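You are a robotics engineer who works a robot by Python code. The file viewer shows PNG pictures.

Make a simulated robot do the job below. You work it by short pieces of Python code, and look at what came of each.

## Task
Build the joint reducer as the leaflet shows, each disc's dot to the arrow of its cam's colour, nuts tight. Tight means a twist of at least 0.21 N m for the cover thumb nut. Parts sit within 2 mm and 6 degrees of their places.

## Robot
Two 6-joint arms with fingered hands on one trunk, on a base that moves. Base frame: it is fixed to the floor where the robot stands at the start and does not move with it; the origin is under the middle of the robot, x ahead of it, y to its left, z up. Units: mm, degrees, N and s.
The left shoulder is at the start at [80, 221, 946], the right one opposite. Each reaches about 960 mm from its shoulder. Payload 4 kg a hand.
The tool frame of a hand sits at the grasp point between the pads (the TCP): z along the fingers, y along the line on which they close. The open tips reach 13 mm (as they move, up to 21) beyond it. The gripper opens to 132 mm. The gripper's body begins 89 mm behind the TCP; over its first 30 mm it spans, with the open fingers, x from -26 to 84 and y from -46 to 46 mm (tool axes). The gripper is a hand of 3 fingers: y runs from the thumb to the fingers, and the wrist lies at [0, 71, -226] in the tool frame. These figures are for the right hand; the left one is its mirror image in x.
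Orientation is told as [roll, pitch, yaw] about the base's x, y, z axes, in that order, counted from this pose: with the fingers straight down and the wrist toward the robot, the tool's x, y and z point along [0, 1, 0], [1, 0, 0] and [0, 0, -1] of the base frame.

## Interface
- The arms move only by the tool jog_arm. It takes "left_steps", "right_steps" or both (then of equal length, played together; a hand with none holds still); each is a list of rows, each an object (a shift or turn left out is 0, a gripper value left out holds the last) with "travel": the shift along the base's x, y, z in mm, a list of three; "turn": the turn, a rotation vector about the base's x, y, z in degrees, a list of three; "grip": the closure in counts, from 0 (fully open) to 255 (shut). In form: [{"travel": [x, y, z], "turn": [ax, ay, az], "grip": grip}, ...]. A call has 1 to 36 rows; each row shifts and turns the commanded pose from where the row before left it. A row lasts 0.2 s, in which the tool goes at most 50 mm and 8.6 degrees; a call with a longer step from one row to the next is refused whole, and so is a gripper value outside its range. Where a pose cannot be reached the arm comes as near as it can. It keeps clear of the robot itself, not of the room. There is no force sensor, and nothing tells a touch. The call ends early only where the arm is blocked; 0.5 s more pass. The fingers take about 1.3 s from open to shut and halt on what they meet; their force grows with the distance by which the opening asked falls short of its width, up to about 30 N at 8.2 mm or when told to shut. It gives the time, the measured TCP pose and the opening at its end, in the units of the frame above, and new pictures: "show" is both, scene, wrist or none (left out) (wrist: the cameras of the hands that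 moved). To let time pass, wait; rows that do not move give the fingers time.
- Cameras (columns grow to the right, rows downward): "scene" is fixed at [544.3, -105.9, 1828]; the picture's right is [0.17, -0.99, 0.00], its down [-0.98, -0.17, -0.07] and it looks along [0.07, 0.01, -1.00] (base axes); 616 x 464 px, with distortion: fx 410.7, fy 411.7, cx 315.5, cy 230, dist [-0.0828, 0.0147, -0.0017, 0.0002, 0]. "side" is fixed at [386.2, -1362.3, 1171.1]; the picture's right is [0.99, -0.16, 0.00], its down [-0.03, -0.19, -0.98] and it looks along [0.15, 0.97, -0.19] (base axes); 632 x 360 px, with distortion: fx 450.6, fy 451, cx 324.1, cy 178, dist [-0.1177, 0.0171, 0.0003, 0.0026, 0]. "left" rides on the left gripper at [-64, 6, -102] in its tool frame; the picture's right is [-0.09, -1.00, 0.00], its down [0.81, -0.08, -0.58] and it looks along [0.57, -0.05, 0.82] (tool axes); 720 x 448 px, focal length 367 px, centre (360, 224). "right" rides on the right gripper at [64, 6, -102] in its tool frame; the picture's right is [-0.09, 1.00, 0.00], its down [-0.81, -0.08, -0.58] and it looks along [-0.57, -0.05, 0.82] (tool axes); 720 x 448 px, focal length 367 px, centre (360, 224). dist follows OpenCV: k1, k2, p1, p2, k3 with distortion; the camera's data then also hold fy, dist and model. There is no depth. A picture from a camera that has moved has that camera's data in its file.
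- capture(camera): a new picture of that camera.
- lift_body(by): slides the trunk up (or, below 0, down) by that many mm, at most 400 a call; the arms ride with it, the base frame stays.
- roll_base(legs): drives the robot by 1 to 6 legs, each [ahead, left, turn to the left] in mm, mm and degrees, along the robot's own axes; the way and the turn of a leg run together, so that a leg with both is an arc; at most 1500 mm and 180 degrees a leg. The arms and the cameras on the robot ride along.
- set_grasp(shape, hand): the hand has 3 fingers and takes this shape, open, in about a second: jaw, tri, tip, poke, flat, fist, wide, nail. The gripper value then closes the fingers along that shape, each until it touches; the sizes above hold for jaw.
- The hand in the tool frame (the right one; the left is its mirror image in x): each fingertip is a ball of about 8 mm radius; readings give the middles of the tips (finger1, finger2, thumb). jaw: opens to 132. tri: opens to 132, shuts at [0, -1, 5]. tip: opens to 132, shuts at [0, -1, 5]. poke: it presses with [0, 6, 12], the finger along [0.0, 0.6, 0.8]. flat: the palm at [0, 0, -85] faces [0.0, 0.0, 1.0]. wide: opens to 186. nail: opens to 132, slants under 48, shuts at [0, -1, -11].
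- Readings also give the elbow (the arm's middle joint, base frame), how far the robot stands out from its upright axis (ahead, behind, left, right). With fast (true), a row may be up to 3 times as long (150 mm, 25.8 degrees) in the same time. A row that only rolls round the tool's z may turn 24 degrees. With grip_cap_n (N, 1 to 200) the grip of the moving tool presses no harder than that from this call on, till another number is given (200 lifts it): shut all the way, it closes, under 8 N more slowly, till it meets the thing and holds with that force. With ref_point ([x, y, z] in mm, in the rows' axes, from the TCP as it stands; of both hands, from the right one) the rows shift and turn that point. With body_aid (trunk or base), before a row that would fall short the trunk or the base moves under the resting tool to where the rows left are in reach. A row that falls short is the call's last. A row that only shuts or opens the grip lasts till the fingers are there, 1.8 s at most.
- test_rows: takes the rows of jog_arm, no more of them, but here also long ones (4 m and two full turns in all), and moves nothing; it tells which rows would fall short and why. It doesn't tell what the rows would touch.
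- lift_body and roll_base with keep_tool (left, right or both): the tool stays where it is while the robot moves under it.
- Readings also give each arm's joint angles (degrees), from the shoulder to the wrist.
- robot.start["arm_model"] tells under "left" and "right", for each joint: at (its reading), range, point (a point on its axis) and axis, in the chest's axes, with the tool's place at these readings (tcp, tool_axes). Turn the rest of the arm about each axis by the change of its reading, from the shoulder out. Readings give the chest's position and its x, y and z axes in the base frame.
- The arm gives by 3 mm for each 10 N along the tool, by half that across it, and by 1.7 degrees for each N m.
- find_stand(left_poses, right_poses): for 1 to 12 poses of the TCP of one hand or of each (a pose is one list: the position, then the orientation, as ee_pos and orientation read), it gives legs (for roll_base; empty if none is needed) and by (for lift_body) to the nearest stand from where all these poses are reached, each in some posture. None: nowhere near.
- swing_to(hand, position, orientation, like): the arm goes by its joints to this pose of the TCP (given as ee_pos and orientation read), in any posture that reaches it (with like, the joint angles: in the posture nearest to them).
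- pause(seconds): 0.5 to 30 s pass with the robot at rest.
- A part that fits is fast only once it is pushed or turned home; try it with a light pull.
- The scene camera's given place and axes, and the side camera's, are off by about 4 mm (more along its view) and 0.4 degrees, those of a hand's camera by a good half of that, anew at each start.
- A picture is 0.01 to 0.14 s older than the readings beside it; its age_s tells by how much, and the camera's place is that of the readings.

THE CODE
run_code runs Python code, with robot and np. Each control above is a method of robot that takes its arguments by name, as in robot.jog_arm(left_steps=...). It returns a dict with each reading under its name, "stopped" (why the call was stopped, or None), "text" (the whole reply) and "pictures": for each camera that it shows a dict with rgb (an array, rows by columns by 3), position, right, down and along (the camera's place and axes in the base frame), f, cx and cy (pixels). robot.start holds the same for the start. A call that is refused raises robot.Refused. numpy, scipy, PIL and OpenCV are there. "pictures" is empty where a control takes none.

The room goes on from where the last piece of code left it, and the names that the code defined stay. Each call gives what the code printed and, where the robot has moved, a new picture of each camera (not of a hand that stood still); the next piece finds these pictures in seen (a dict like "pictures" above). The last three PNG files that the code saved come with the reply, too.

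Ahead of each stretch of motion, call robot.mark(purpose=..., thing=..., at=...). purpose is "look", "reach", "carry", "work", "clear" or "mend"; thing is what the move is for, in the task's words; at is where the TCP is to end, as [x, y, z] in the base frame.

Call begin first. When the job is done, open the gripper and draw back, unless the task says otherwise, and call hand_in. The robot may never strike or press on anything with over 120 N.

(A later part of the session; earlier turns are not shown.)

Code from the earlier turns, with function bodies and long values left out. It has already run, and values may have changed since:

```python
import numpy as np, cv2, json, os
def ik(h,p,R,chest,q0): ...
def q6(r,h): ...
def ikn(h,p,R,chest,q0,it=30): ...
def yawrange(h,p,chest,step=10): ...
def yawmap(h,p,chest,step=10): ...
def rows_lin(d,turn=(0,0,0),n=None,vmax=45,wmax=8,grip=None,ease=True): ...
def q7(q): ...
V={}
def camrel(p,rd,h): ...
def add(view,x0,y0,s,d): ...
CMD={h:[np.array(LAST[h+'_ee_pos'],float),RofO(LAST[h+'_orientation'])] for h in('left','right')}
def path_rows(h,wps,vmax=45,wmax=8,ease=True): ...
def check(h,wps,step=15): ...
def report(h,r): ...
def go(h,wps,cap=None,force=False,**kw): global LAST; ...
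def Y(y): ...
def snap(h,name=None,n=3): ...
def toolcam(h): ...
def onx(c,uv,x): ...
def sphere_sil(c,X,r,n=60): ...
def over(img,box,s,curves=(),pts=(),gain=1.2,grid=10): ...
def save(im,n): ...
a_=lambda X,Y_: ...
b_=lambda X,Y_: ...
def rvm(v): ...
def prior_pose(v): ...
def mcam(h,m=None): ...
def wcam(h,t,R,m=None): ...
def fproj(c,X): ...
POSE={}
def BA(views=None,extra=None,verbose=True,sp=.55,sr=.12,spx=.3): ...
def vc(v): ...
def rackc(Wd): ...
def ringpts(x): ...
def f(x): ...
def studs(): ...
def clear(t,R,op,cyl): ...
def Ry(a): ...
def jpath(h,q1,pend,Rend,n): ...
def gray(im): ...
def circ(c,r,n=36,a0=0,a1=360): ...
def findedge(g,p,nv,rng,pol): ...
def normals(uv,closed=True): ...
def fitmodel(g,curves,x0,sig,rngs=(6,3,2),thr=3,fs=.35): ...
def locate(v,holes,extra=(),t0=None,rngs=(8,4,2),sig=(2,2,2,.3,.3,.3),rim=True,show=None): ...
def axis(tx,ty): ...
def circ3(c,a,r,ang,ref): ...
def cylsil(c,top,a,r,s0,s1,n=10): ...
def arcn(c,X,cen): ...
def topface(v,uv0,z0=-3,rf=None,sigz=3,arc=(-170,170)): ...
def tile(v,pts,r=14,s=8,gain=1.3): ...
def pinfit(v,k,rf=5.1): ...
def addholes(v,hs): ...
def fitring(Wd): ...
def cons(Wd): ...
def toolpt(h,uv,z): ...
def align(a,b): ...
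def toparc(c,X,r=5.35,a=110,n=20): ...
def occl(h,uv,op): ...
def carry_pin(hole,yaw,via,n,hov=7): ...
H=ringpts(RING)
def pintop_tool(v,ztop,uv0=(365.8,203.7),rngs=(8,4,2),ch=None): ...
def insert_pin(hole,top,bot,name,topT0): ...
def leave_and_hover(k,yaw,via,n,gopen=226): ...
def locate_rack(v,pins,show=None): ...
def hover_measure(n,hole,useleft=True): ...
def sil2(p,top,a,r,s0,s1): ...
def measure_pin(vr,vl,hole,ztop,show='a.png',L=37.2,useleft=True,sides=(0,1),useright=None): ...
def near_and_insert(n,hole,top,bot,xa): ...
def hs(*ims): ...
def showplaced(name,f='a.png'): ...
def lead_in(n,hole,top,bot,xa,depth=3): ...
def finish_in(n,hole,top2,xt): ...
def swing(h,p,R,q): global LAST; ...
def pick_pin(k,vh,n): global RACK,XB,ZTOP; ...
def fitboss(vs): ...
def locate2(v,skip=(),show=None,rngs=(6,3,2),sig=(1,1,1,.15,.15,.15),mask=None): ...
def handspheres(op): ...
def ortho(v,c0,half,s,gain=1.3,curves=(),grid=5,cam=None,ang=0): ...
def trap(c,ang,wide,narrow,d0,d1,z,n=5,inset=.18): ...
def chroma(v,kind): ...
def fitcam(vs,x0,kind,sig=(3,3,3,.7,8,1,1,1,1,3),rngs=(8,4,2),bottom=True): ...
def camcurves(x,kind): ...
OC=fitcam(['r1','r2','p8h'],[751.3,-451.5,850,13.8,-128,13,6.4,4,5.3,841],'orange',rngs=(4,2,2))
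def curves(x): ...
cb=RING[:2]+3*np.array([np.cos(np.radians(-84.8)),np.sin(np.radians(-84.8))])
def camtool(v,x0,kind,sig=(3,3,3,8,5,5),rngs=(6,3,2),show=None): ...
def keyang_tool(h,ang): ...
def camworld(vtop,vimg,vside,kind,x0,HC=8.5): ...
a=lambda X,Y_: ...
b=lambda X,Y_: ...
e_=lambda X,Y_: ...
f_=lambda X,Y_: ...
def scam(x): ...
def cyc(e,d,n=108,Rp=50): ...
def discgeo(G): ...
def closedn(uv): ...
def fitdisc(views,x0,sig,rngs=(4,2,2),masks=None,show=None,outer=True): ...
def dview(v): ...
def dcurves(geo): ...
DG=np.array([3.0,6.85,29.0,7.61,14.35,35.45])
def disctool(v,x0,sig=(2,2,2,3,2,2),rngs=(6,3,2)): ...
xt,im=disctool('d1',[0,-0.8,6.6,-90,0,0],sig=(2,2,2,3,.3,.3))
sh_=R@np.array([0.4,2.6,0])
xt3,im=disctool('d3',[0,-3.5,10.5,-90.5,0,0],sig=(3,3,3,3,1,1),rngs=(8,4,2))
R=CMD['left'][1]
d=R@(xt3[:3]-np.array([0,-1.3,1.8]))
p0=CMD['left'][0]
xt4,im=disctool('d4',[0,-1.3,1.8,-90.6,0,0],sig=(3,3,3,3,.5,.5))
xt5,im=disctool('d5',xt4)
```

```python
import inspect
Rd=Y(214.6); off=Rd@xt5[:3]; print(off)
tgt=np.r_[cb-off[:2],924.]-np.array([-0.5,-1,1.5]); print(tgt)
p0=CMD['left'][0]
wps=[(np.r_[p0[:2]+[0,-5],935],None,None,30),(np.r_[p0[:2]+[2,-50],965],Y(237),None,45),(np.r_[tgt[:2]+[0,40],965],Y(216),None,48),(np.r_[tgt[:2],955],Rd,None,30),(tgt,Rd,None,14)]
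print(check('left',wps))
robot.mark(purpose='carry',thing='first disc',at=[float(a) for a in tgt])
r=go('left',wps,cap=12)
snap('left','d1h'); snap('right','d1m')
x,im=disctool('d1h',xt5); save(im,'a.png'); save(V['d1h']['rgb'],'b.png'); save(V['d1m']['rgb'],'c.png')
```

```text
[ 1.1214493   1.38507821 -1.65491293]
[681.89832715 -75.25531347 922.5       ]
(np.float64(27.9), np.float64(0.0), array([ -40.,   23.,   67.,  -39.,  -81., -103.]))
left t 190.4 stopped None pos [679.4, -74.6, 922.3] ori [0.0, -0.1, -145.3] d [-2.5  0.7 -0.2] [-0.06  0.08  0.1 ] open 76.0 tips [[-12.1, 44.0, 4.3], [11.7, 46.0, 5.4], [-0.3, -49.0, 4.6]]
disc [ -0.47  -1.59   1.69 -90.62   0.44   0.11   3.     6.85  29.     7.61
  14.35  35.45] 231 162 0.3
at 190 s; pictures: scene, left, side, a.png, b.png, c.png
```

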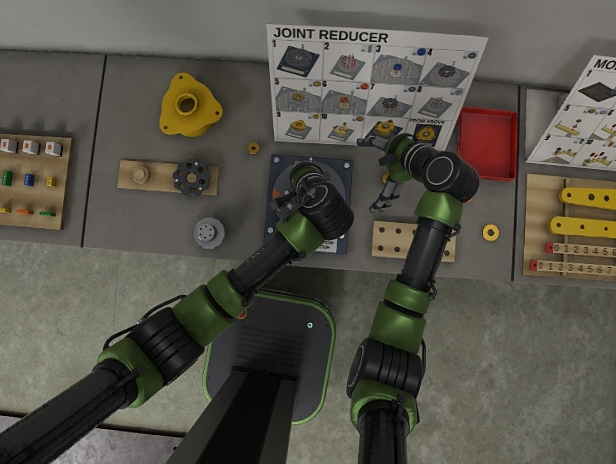

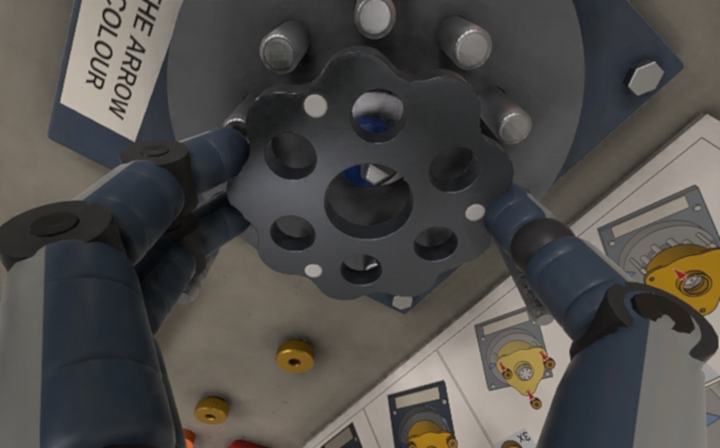

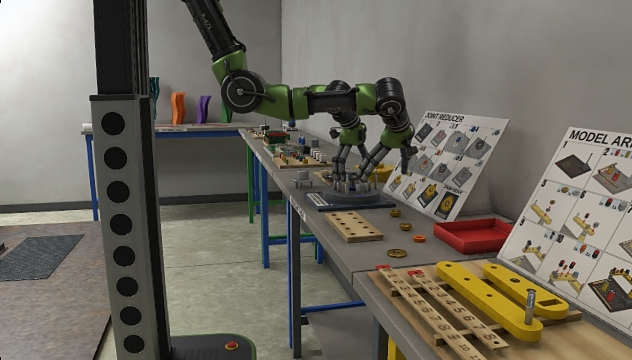

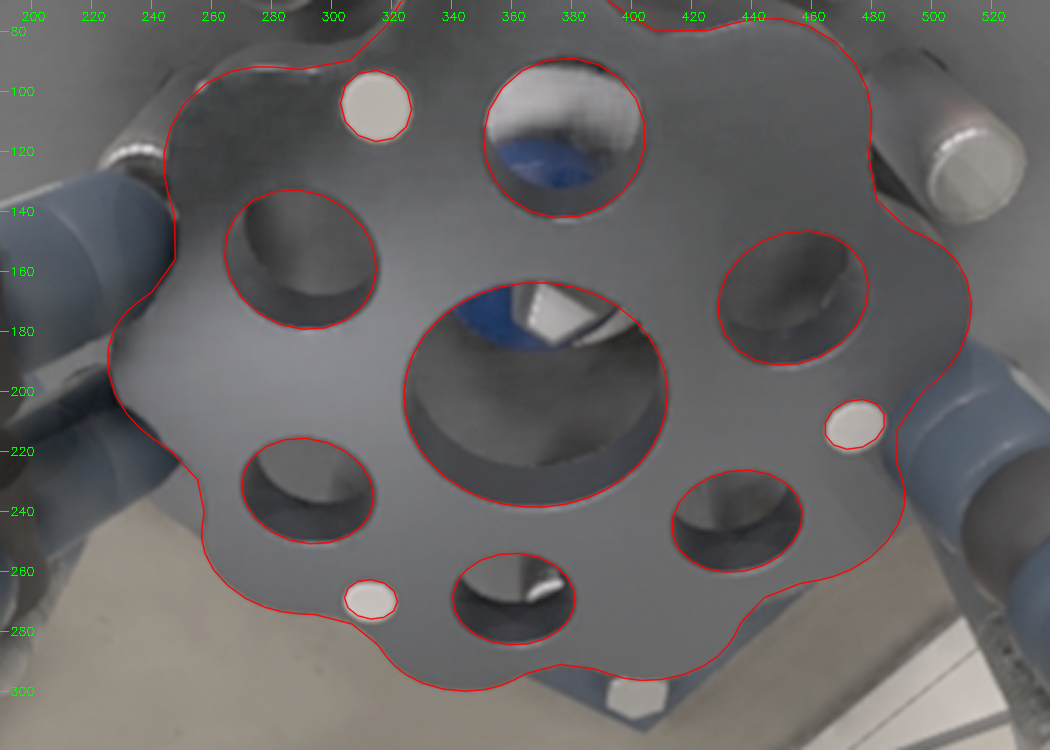

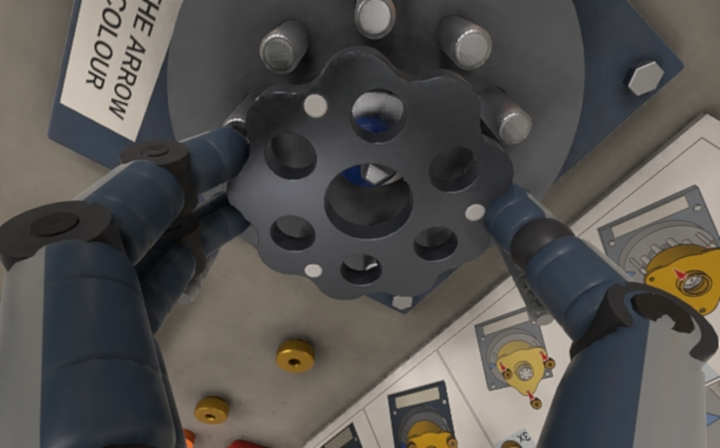

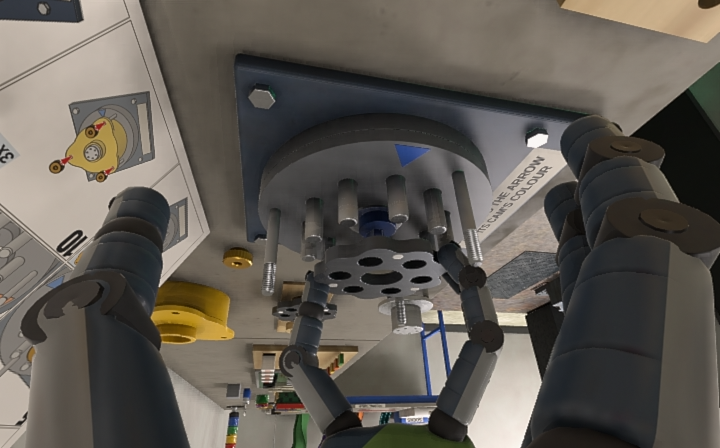

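```python
import cv2
USEBOSS=False
xt6=x.copy()
def polymask(uvs,grow=5):
    M=np.zeros((448,720),np.uint8)
    for uv in uvs: cv2.fillPoly(M,[cv2.convexHull(np.round(uv).astype(np.int32))],1)
    M=cv2.dilate(M,np.ones((2*grow+1,2*grow+1),np.uint8))
    def f(uv):
        u=np.clip(np.round(uv[:,0]).astype(int),0,719); v=np.clip(np.round(uv[:,1]).astype(int),0,447); return M[v,u]==0
    return f
def discT(x):
    F=rvm([x[4],x[5],0])@rvm([0,0,x[3]]); o,hs_,c_,ds_=discgeo(DG); return F,o@F.T+x[:3]
def discw(v,xt):
    t,R=POSE[v]; F,o=discT(xt); c=t+R@xt[:3]; d=R@F[:,0]; n=R@F[:,2]
    return c,np.degrees(np.arctan2(d[1],d[0])),n,o@R.T+t
F,o=discT(xt6)
mk=polymask([fproj(mcam('left'),np.r_[o,o+[0,0,8]])])
locate2('d1h',mask=mk,show='a.png',sig=(1.5,1.5,1.5,.2,.2,.2))
c,a,n,ow=discw('d1h',xt6); print(c,a,n,c[:2]-cb)
mk2=polymask([fproj(wcam('right',*prior_pose(V['d1m'])),np.r_[ow,ow-[0,0,8]])],4)
locate2('d1m',mask=mk2)
cr=vc('d1m')
save(over(V['d1m']['rgb'],(250,150,510,330),4,[fproj(cr,ow),fproj(cr,ow-[0,0,8])]+[fproj(cr,circ(H[i]+[0,0,29],5.15,20)) for i in range(10)],gain=1.5,grid=20),'b.png')
```

```text
d1h dpose [ 0.59 -1.48  0.48  0.05 -0.23  0.08] {'n': 69, 'inl': 59} 0.2 vs cmd [-2.14 -1.42  0.91]
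[680.79919538 -75.37672015 921.72780131] 35.43790805393945 [ 0.00923507  0.003103   -0.99995254] [-1.72058107 -0.50648489]
d1m dpose [ 0.22  0.34 -1.03  0.08 -0.03  0.13] {'n': 148, 'inl': 103} 0.24 vs cmd [-1.76 -0.71  1.01]
at 190 s; pictures: a.png, b.png
```

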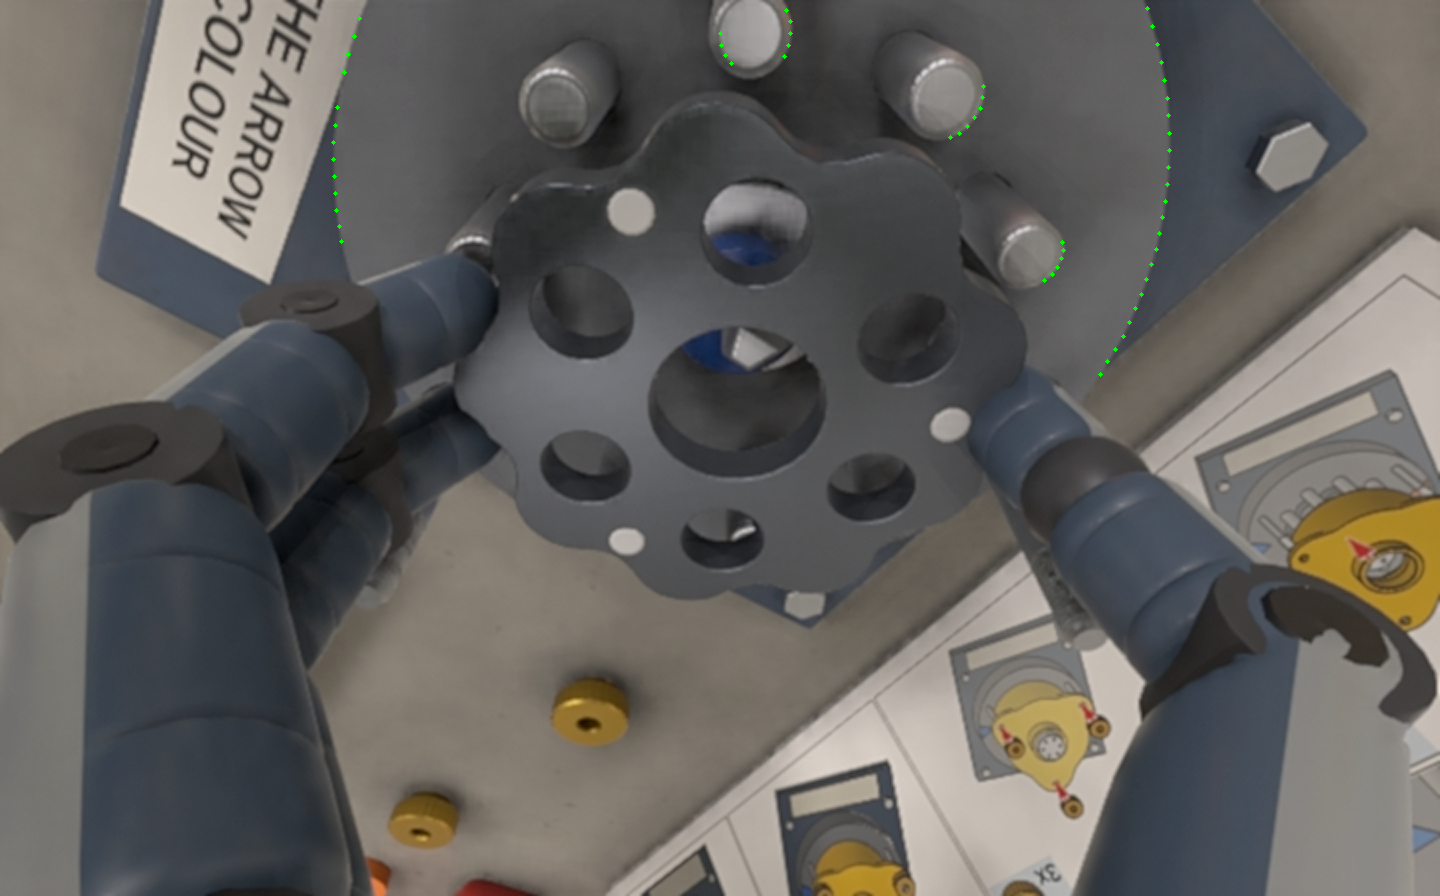

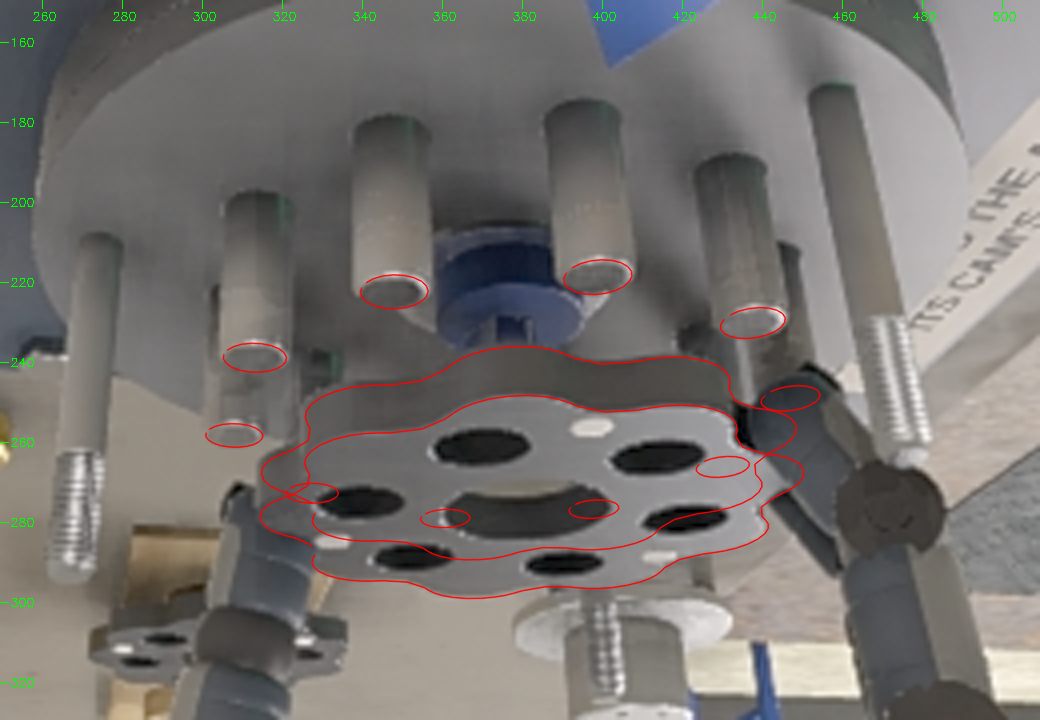

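```python
p=CMD['left'][0]+[1.9,0.5,-6.0]
robot.mark(purpose='carry',thing='first disc',at=[float(a) for a in p])
r=go('left',[(p,Y(214.4),None,3)],cap=12)
def measdisc(n,xt,tc,ta,show=True):
    snap('left',n+'h'); snap('right',n+'m')
    x,im=disctool(n+'h',xt)
    F,o=discT(x); mk=polymask([fproj(mcam('left'),np.r_[o,o+[0,0,8]])])
    locate2(n+'h',mask=mk,sig=(1.5,1.5,1.5,.2,.2,.2))
    c,a,nn,ow=discw(n+'h',x); print('left view: centre',c.round(2),'err',(c[:2]-tc).round(2),'angle err',round((a-ta+60)%120-60,2),nn.round(3),'tcp',POSE[n+'h'][0].round(2))
    mk2=polymask([fproj(wcam('right',*prior_pose(V[n+'m'])),np.r_[ow,ow-[0,0,8]])],4)
    locate2(n+'m',mask=mk2); cr=vc(n+'m')
    xw,geo=fitdisc([dview(n+'m')],np.r_[c,a,0,0,DG],[1,1,.4,1,.5,.5]+[.001]*6,(3,2))
    print('right view err',(xw[:2]-tc).round(2),round((xw[3]-ta+60)%120-60,2))
    if show:
        save(over(V[n+'m']['rgb'],(250,150,510,330),4,[fproj(cr,ow),fproj(cr,ow-[0,0,8])],gain=1.5,grid=20),'b.png'); save(V[n+'h']['rgb'],'a.png')
    return x,c,a
xt7,c,a=measdisc('d2',xt6,cb,35.19)
```

```text
left t 191.5 stopped None pos [682.9, -74.0, 919.6] ori [-0.1, -0.3, -145.7] d [-0.9  0.8  3.1] [-0.09  0.3  -0.1 ] open 76.0 tips [[-12.1, 44.0, 4.3], [11.7, 46.0, 5.4], [-0.3, -49.0, 4.6]]
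disc [ -0.52  -1.57   1.63 -90.56   0.4    0.11   3.     6.85  29.     7.61
  14.35  35.45] 230 161 0.29
d2h dpose [ 0.83 -0.53  0.11 -0.29  0.25 -0.33] {'n': 80, 'inl': 53} 0.2 vs cmd [-0.57 -0.04  2.7 ]
left view: centre [684.23 -73.5  917.56] err [1.71 1.37] angle err -0.72 [-0.002 -0.003 -1.   ] tcp [683.23 -74.8  919.2 ]
d2m dpose [ 0.12  0.3  -0.83  0.02 -0.06  0.1 ] {'n': 147, 'inl': 98} 0.25 vs cmd [-1.86 -0.74  1.22]
disc [ 6.8370e+02 -7.3300e+01  9.1698e+02  3.5100e+01 -2.5000e-01 -2.7000e-01
  3.0000e+00  6.8500e+00  2.9000e+01  7.6100e+00  1.4350e+01  3.5450e+01] 250 228 0.25
right view err [1.18 1.57] -0.09
at 192 s; pictures: scene, left, side, b.png, a.png
```

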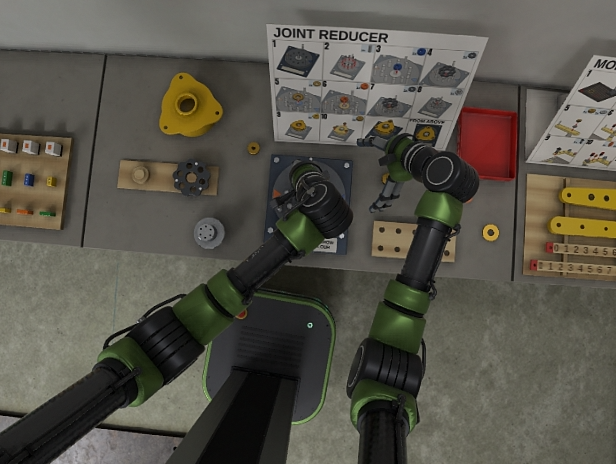

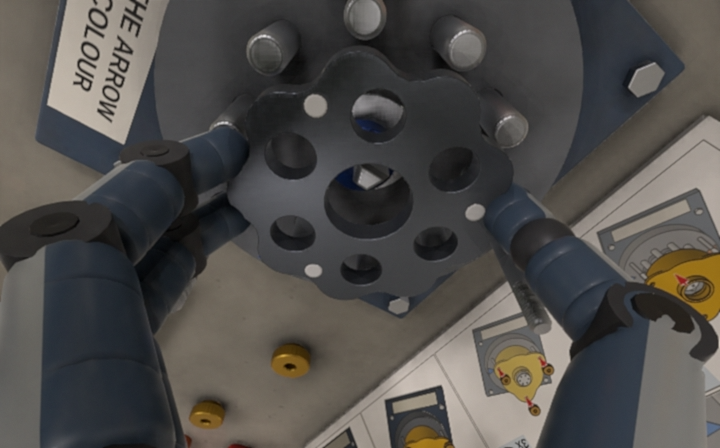

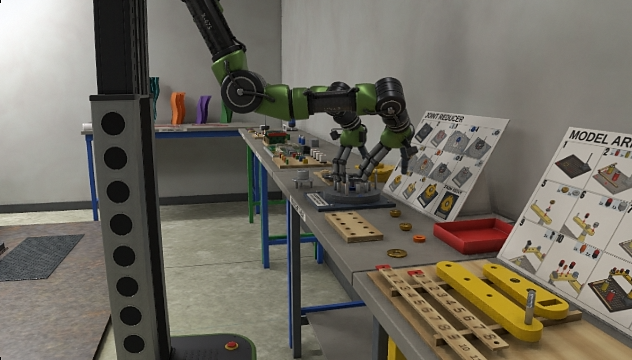

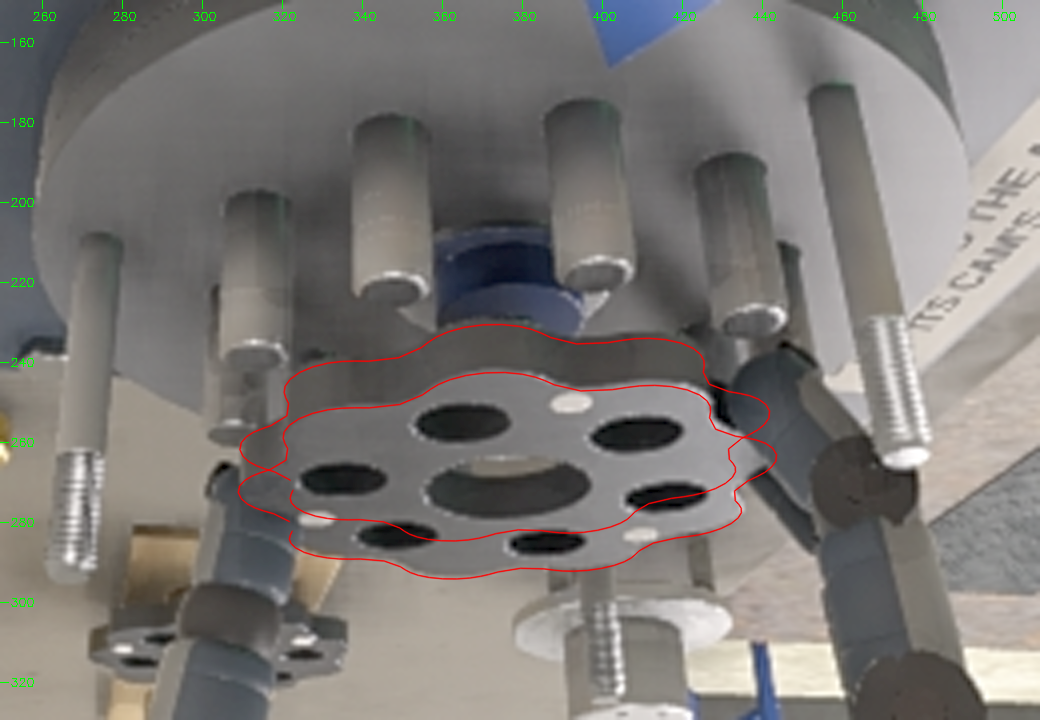

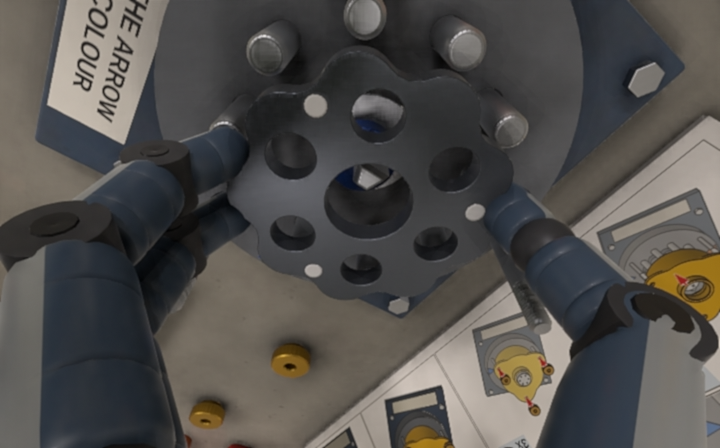

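```python
p=CMD['left'][0]+[-1.0,-1.1,-1.3]
r=go('left',[(p,Y(214.6),None,1)],cap=12)
xt7,c,a=measdisc('d3',xt7,cb,35.19)
```

```text
left t 192.5 stopped None pos [681.2, -75.1, 916.6] ori [-0.2, 0.0, -145.4] d [-1.6  0.8  1.4] [ 0.16  0.11 -0.  ] open 75.9 tips [[-12.7, 44.3, 5.2], [11.7, 46.0, 5.4], [-0.3, -49.0, 4.6]]
disc [-4.700e-01 -1.610e+00  1.680e+00 -9.061e+01  4.200e-01  4.000e-02
  3.000e+00  6.850e+00  2.900e+01  7.610e+00  1.435e+01  3.545e+01] 227 149 0.29
d3h dpose [ 0.89 -1.33  1.25  0.02 -0.45  0.2 ] {'n': 80, 'inl': 66} 0.25 vs cmd [-1.38 -0.51  2.83]
left view: centre [682.48 -75.06 916.36] err [-0.04 -0.18] angle err 0.21 [ 0.013  0.007 -1.   ] tcp [681.41 -76.36 918.03]
d3m dpose [ 0.06 -0.04 -0.59  0.03 -0.01  0.02] {'n': 138, 'inl': 94} 0.24 vs cmd [-2.21 -0.99  1.55]
disc [ 6.8293e+02 -7.4570e+01  9.1613e+02  3.5280e+01  4.0000e-02 -3.6000e-01
  3.0000e+00  6.8500e+00  2.9000e+01  7.6100e+00  1.4350e+01  3.5450e+01] 251 236 0.26
right view err [0.41 0.3 ] 0.09
at 192 s; pictures: scene, side, b.png, a.png
```

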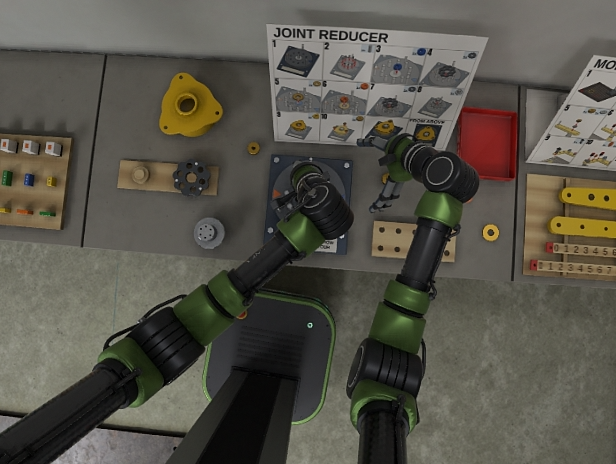

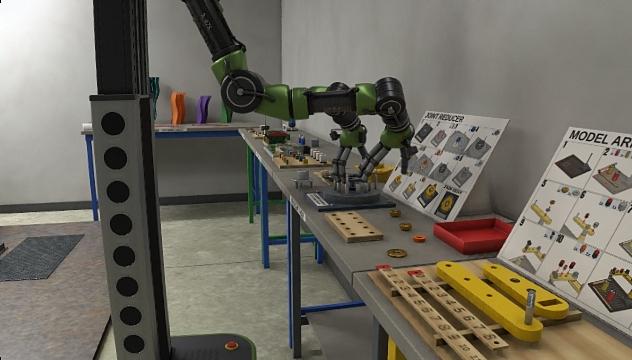

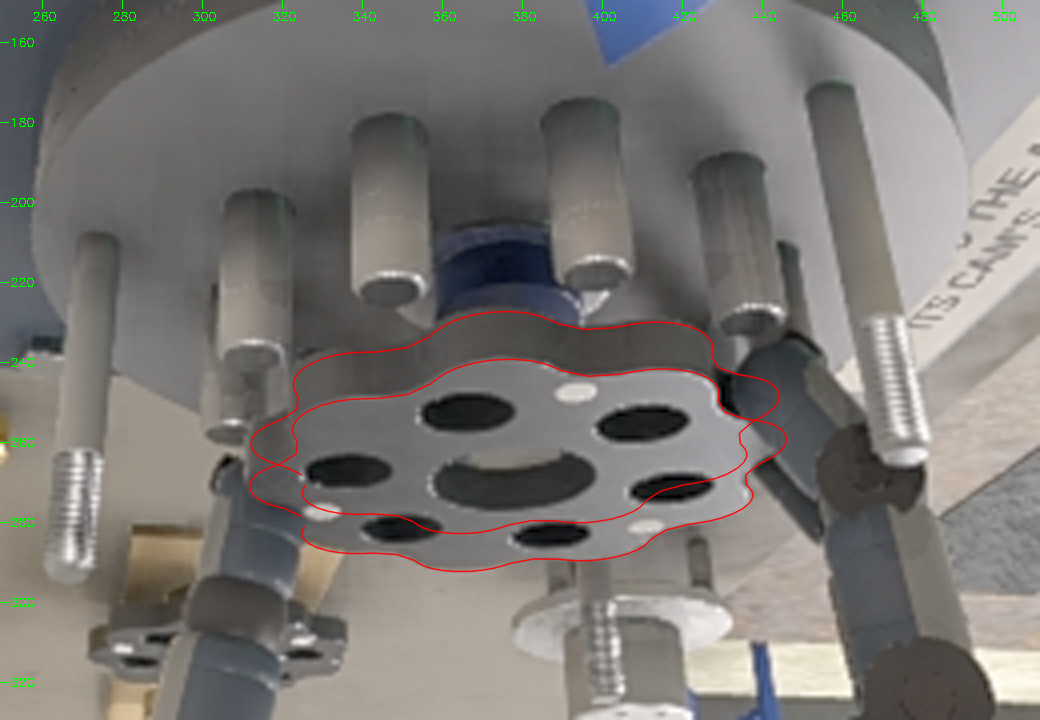

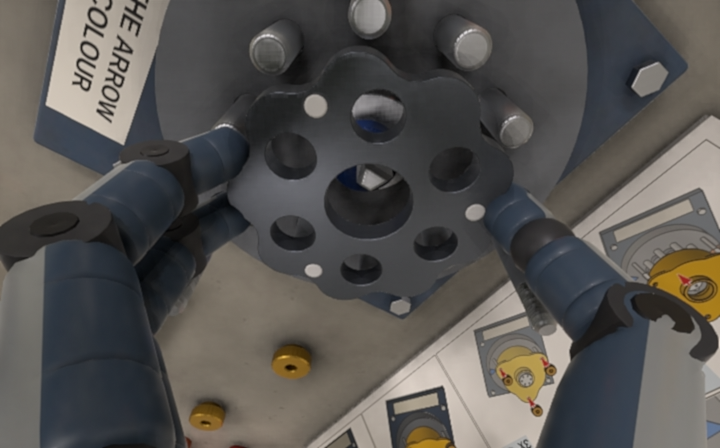

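```python
p=CMD['left'][0]
robot.mark(purpose='clear',thing='first disc',at=[float(a) for a in p])
r=go('left',[(p,None,75)])
snap('left','d4h'); snap('right','d4m'); save(V['d4h']['rgb'],'a.png'); save(over(V['d4m']['rgb'],(250,130,510,330),4,gain=1.5,grid=20),'b.png')
```

```text
left t 193.6 stopped None pos [681.8, -75.6, 915.7] ori [-0.2, 0.1, -145.4] d [-1.   0.3  0.5] [0.22 0.03 0.  ] open 91.7 tips [[-12.4, 54.5, 5.1], [12.6, 54.5, 4.7], [0.8, -55.3, 4.2]]
at 194 s; pictures: scene, left, side, a.png, b.png
```

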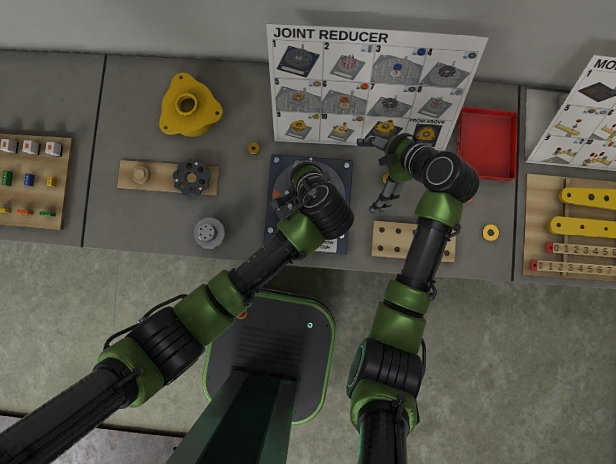

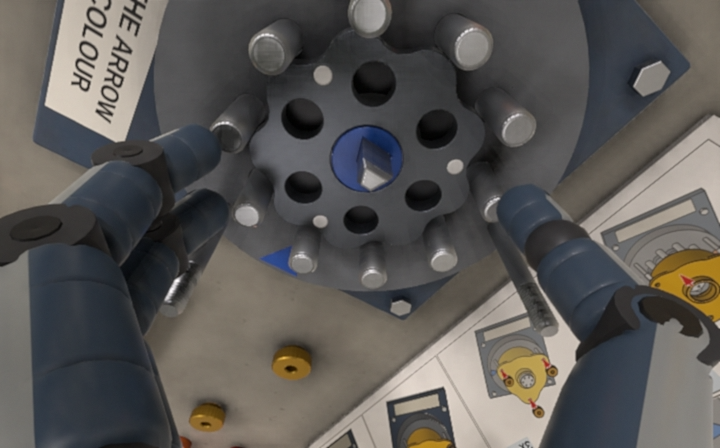

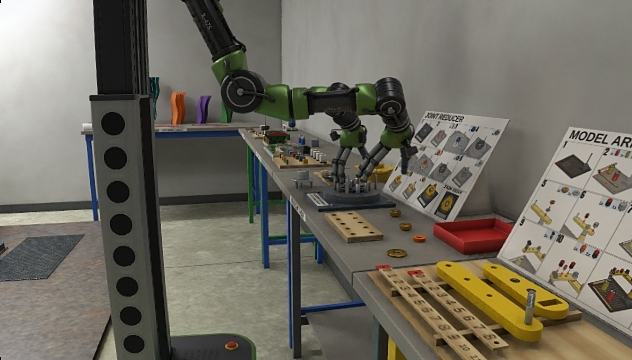

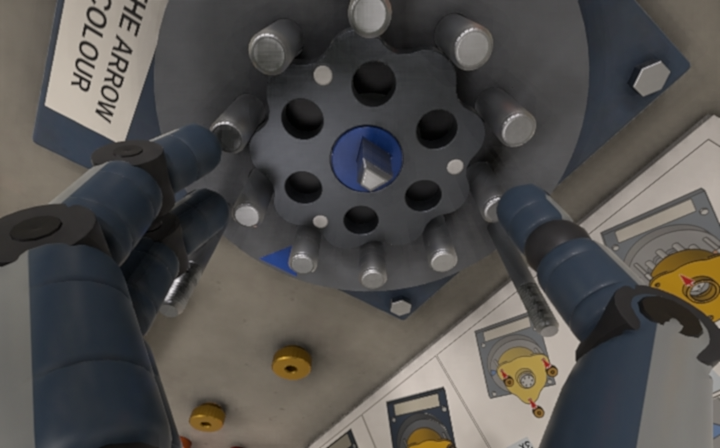

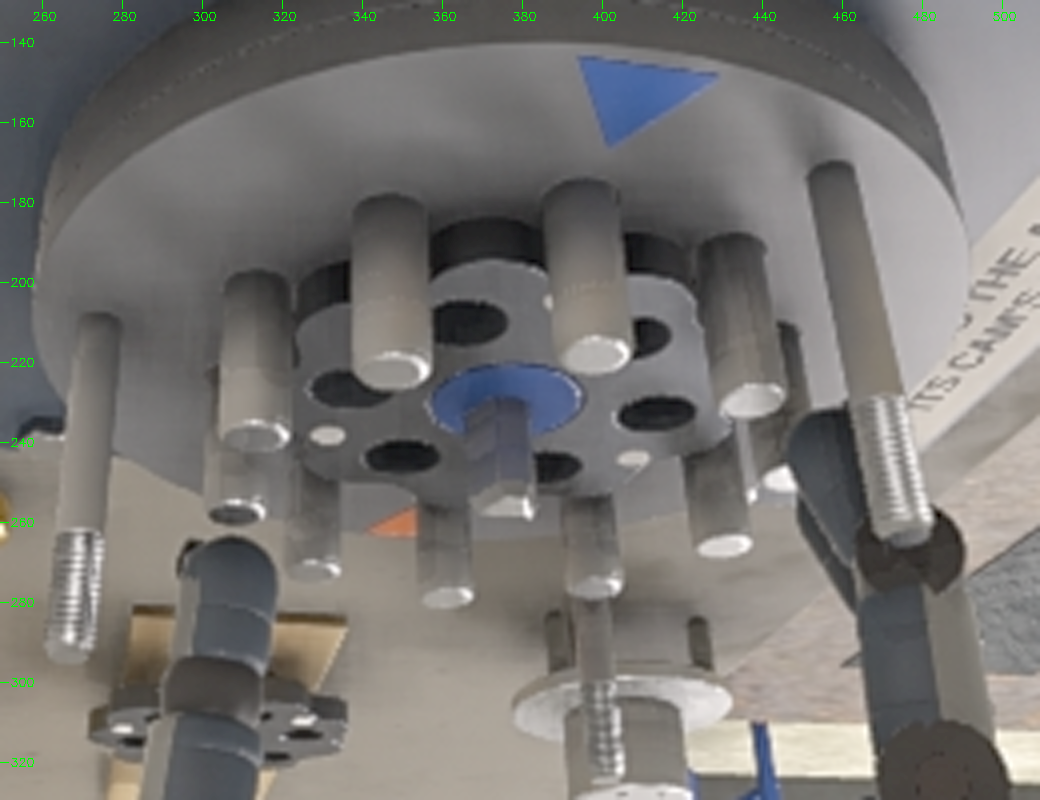

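```python
locate2('d4h'); locate2('d4m')
xw,geo=fitdisc([dview('d4h')],np.r_[cb,883.5,35.2,0,0,DG],[1,1,1.5,1,1,1]+[.001]*6,(4,2,2),outer=False)
D0=xw.copy(); print(xw[:2]-cb)
save(over(V['d4h']['rgb'],(220,0,520,300),3,[fproj(vc('d4h'),c) for c in dcurves(geo)],gain=1.8,grid=20),'a.png')
print([ (k,V[k]['hand'],np.round(V[k]['cmd'][0]).tolist() if 'cmd' in V[k] else None) for k in V if V[k]['hand']=='right'])
```

```text
d4h dpose [ 0.37 -1.44  1.3   0.05 -0.14  0.27] {'n': 176, 'inl': 120} 0.28 vs cmd [-0.96 -0.9   2.15]
d4m dpose [-0.21  0.18 -1.11  0.09 -0.01 -0.14] {'n': 259, 'inl': 195} 0.24 vs cmd [-2.33 -0.82  0.93]
disc [ 6.8208e+02 -7.4580e+01  8.8479e+02  3.5590e+01  1.3000e-01  1.8000e-01
  3.0000e+00  6.8500e+00  2.9000e+01  7.6100e+00  1.4350e+01  3.5450e+01] 192 159 0.28
[-0.43871931  0.28869733]
[('r0', 'right', None), ('r1', 'right', None), ('r2', 'right', None), ('r3', 'right', [608.0, -424.0, 925.0]), ('r4', 'right', [610.0, -423.0, 876.0]), ('r5', 'right', [610.0, -423.0, 876.0]), ('r6', 'right', [730.0, -56.0, 925.0]), ('r7', 'right', [730.0, -60.0, 906.0]), ('r8', 'right', [730.0, -61.0, 896.0]), ('r9', 'right', [730.0, -61.0, 890.0]), ('r10', 'right', [730.0, -61.0, 895.0]), ('r11', 'right', [730.0, -61.0, 897.0]), ('r12', 'right', [730.0, -61.0, 894.0]), ('r13', 'right', [606.0, -383.0, 903.0]), ('r14', 'right', [604.0, -385.0, 879.0]), ('r15', 'right', [604.0, -385.0, 879.0]), ('r16', 'right', [736.0, -82.0, 915.0]), ('r17', 'right', [736.0, -82.0, 900.0]), ('r18', 'right', [595.0, -264.0, 900.0]), ('p3a', 'right', [597.0, -263.0, 880.0]), ('p3b', 'right', [597.0, -263.0, 880.0]), ('r19', 'right', [721.0, -109.0, 917.0]), ('r20', 'right', [722.0, -108.0, 900.0]), ('p4h', 'right', [600.0, -303.0, 900.0]), ('p4a', 'right', [601.0, -302.0, 879.0]),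 ('p4b', 'right', [601.0, -302.0, 879.0]), ('p4c', 'right', [692.0, -123.0, 916.0]), ('p4d', 'right', [691.0, -126.0, 899.0]), ('p5h', 'right', [604.0, -343.0, 900.0]), ('p5a', 'right', [603.0, -343.0, 879.0]), ('p5b', 'right', [603.0, -343.0, 879.0]), ('p5c', 'right', [660.0, -117.0, 917.0]), ('p5d', 'right', [661.0, -119.0, 903.0]), ('p6h', 'right', [640.0, -259.0, 900.0]), ('p6a', 'right', [639.0, -257.0, 879.0]), ('p6b', 'right', [639.0, -257.0, 879.0]), ('p6c', 'right', [710.0, -32.0, 917.0]), ('p6e', 'right', [712.0, -30.0, 912.0]), ('p6d', 'right', [710.0, -31.0, 901.0]), ('p7h', 'right', [644.0, -299.0, 900.0]), ('p7a', 'right', [644.0, -298.0, 879.0]), ('p7b', 'right', [644.0, -298.0, 879.0]), ('p7c', 'right', [681.0, -25.0, 916.0]), ('p7d', 'right', [680.0, -26.0, 898.0]), ('p7f', 'right', [680.0, -29.0, 893.0]), ('p8h', 'right', [647.0, -339.0, 900.0]), ('p8a', 'right', [646.0, -338.0, 879.0]), ('p8b', 'right', [646.0, -338.0, 879.0]), ('p8c', 'right', [642.0, -91.0, 917.0]), ('p8e', 'right', [641.0, -91.0, 905.0]), ('p8d', 'right', [644.0, -93.0, 901.0]), ('p9g', 'right', [649.0, -375.0, 930.0]), ('p9a', 'right', [650.0, -374.0, 879.0]), ('p9b', 'right', [650.0, -374.0, 879.0]), ('p9c', 'right', [651.0, -31.0, 915.0]), ('p9e', 'right', [652.0, -32.0, 904.0]), ('p9d', 'right', [652.0, -31.0, 899.0]), ('p10h', 'right', [654.0, -414.0, 900.0]), ('p10a', 'right', [654.0, -414.0, 880.0]), ('p10b', 'right', [654.0, -414.0, 880.0]), ('p10c', 'right', [637.0, -59.0, 917.0]), ('p10e', 'right', [637.0, -61.0, 907.0]), ('p10d', 'right', [637.0, -59.0, 903.0]), ('rm0', 'right', [742.0, -197.0, 947.0]), ('rm1', 'right', [742.0, -197.0, 947.0]), ('rm2', 'right', [742.0, -197.0, 947.0]), ('rm3', 'right', [742.0, -197.0, 947.0]), ('rm4', 'right', [742.0, -197.0, 947.0]), ('rm5',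 'right', [742.0, -197.0, 947.0]), ('d1m', 'right', [742.0, -197.0, 947.0]), ('d2m', 'right', [742.0, -197.0, 947.0]), ('d3m', 'right', [742.0, -197.0, 947.0]), ('d4m', 'right', [742.0, -197.0, 947.0])]
at 194 s; pictures: a.png
```

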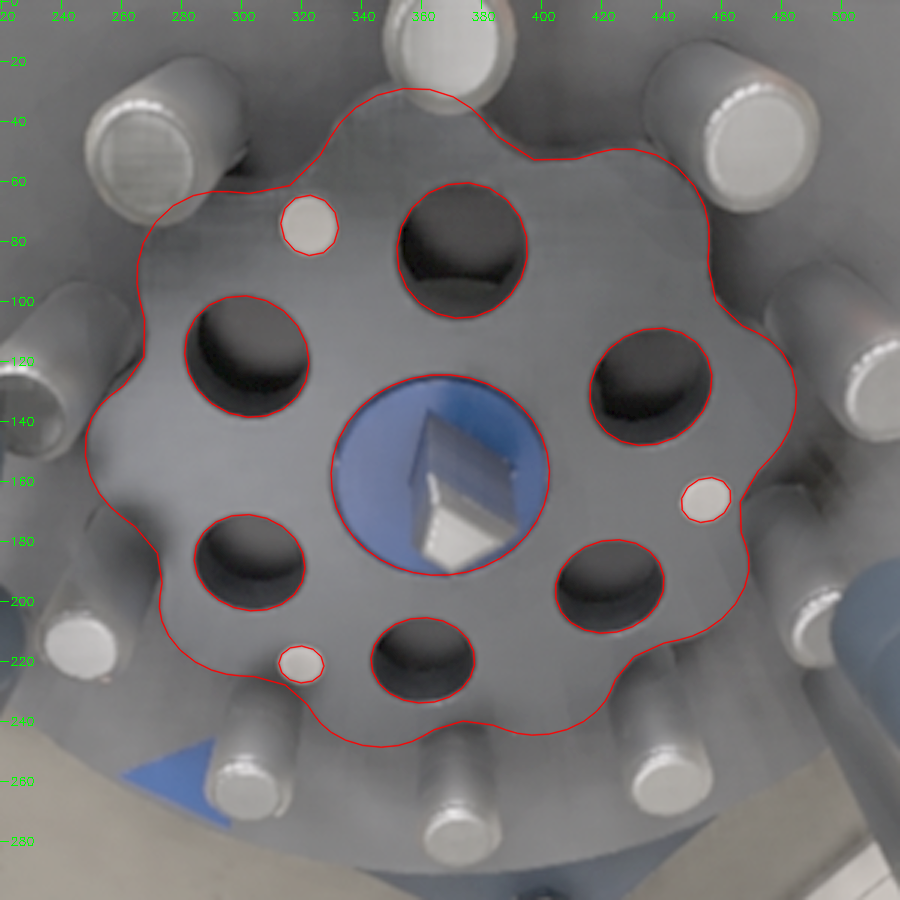

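```python
xw2,geo=fitdisc([dview('d4h'),dview('d4m')],D0,[1,1,1.5,1,1,1]+[.001]*6,(3,2,2),outer=False)
ims=[]
for k in ['r3','r4','p9g','p10h','p10a','p9a']:
    c=wcam('right',*(POSE[k] if k in POSE else prior_pose(V[k])))
    uv=fproj(c,np.array([[674.3,-524.1,843.],[750,-451,850]])); print(k,k in POSE,uv.round(0).tolist())
    u,v=uv[0]
    if 0<u<720 and 0<v<448:
        u0=int(np.clip(u-60,0,600));v0=int(np.clip(v-60,0,328)); ims.append(over(V[k]['rgb'],(u0,v0,u0+120,v0+120),4,gain=1.3,grid=20))
save(hs(ims[:3]),'a.png')
if len(ims)>3: save(hs(ims[3:]),'b.png')
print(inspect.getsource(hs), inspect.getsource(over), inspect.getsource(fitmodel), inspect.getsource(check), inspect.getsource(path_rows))
```

```text
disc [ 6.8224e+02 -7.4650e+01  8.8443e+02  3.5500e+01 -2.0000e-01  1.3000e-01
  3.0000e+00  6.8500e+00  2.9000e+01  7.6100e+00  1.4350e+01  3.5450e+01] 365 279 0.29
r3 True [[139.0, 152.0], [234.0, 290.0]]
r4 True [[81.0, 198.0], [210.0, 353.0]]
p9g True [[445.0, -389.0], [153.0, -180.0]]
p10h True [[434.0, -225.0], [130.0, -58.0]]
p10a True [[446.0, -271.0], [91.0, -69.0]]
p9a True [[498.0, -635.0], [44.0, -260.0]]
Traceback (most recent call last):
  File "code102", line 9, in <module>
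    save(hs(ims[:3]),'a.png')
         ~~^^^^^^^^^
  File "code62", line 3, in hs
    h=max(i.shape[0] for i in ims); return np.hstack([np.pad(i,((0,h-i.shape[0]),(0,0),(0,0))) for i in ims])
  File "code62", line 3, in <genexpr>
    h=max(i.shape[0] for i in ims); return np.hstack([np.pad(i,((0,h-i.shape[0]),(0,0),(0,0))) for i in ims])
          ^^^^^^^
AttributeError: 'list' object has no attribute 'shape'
at 194 s; pictures: none, as the robot has not moved
```

```python
save(hs(*ims),'a.png')
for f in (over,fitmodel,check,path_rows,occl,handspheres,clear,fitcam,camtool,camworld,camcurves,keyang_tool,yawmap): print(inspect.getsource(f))
print(OC)
```

```text
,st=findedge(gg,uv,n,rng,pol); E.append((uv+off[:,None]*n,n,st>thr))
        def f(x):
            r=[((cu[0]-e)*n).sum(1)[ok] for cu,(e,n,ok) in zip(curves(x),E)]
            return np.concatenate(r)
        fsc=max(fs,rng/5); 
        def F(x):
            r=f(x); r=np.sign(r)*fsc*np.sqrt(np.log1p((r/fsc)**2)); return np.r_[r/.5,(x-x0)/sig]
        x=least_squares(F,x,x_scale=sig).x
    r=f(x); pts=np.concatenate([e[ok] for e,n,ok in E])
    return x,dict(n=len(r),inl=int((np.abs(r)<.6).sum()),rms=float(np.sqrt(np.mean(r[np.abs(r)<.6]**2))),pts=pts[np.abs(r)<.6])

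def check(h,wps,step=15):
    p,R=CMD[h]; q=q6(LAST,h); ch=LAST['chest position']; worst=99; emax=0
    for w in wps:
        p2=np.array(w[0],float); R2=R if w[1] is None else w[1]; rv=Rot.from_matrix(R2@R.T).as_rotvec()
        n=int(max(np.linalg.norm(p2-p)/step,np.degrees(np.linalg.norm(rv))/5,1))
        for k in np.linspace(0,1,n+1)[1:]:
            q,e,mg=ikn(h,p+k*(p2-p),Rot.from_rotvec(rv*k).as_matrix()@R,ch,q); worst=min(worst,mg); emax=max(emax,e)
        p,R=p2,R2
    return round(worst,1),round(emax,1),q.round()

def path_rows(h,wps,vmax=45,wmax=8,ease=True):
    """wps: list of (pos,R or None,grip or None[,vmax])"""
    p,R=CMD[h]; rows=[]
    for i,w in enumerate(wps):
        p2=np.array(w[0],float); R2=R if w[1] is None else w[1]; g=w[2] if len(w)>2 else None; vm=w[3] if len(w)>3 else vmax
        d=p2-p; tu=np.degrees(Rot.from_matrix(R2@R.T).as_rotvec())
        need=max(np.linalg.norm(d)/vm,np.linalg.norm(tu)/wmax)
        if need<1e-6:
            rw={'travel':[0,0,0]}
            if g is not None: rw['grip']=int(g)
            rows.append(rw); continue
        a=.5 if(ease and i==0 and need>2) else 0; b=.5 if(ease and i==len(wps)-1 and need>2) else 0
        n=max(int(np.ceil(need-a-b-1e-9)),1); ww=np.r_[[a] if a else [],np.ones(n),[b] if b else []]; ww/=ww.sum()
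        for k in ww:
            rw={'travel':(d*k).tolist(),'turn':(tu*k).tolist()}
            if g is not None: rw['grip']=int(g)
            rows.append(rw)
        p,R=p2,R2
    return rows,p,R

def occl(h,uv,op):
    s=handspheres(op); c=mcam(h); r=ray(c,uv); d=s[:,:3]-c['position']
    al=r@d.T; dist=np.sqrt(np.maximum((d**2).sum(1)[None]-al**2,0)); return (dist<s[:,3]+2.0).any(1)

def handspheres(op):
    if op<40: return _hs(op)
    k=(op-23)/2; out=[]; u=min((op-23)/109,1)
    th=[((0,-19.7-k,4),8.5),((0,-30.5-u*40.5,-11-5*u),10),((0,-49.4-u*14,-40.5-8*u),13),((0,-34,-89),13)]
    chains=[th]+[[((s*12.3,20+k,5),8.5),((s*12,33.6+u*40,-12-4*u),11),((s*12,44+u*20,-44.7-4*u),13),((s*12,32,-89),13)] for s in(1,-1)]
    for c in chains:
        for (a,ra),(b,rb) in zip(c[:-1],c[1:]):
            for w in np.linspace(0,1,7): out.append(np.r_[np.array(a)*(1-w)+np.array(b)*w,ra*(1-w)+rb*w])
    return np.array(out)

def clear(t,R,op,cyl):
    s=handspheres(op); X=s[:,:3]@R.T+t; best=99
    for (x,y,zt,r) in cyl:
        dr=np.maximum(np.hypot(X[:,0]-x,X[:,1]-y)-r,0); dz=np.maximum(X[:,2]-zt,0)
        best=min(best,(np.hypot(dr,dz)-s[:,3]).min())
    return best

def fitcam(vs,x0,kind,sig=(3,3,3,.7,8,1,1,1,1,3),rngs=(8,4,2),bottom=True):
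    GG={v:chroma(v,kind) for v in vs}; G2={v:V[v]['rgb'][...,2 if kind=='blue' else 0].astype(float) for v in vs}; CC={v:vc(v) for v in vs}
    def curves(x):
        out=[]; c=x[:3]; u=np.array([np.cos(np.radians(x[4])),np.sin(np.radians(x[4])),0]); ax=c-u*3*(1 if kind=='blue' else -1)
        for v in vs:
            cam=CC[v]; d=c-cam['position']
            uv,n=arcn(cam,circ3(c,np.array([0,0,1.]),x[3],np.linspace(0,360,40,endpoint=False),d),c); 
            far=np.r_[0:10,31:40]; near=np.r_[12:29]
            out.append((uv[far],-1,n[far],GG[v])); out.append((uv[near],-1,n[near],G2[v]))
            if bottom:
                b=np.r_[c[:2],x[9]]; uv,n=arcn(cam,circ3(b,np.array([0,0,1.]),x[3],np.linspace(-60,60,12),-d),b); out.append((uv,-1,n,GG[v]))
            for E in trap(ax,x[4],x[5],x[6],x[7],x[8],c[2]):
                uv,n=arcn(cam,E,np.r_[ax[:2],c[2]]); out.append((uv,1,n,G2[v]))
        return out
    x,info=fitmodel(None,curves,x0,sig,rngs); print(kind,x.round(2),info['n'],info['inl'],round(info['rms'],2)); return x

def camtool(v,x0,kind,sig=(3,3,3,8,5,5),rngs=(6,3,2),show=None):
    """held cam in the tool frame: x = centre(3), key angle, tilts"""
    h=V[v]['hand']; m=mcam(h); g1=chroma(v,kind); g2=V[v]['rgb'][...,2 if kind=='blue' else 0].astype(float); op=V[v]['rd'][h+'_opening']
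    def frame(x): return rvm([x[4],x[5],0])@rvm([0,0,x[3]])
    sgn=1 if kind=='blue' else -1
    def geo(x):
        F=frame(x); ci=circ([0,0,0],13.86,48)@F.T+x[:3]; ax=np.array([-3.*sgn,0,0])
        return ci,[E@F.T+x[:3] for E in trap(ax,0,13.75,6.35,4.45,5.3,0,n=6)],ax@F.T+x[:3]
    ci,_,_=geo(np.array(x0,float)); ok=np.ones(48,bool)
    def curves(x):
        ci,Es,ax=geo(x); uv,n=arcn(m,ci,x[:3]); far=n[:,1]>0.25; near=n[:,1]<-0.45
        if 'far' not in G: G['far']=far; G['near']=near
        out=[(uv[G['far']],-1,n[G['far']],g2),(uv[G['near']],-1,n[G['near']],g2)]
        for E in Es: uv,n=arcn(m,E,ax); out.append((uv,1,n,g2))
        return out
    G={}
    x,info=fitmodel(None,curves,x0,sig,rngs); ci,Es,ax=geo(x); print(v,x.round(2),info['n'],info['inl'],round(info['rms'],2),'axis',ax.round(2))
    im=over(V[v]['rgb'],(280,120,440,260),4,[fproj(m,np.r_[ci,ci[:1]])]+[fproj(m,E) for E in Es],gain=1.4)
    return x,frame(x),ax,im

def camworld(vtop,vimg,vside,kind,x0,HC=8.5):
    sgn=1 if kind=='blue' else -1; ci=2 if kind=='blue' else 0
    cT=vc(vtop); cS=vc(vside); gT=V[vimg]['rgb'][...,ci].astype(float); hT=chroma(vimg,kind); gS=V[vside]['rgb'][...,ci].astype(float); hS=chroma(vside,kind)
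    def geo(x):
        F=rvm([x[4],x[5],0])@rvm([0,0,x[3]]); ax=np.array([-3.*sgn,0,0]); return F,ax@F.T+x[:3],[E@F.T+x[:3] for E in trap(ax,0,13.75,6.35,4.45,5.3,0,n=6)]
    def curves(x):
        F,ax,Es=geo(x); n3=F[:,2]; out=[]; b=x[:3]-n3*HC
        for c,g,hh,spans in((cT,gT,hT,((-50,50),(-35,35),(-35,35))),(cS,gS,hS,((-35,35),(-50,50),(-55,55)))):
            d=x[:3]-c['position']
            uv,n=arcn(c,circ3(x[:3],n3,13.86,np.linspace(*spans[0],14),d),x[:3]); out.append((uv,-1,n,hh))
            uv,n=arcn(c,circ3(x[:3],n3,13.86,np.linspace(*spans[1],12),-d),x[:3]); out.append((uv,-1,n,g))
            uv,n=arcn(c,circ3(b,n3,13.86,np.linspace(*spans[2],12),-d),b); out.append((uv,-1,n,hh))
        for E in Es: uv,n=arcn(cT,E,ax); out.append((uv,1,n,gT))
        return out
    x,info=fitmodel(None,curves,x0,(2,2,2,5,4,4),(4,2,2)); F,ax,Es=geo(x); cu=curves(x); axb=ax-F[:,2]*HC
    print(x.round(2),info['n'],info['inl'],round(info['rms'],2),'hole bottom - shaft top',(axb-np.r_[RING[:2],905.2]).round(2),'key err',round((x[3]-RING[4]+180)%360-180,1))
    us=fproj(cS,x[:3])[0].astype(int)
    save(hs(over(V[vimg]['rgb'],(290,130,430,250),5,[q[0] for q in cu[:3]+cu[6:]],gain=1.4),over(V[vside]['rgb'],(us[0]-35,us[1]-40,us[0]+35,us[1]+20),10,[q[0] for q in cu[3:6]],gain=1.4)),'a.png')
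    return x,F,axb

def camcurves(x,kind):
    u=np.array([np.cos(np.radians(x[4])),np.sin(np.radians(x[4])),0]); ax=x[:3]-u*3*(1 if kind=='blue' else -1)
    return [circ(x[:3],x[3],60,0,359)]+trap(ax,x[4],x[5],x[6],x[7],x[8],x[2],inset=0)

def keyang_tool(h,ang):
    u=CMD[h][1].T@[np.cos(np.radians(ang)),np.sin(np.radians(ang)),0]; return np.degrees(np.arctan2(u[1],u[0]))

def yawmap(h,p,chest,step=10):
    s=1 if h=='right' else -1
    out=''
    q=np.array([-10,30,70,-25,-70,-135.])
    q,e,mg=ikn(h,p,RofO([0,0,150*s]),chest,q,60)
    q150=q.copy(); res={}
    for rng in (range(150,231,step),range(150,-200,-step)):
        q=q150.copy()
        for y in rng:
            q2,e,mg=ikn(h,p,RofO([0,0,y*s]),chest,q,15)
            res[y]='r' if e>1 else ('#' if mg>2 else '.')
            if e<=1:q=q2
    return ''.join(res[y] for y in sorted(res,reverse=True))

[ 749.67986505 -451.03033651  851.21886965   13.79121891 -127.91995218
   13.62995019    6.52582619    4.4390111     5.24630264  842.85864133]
at 194 s; pictures: a.png
```

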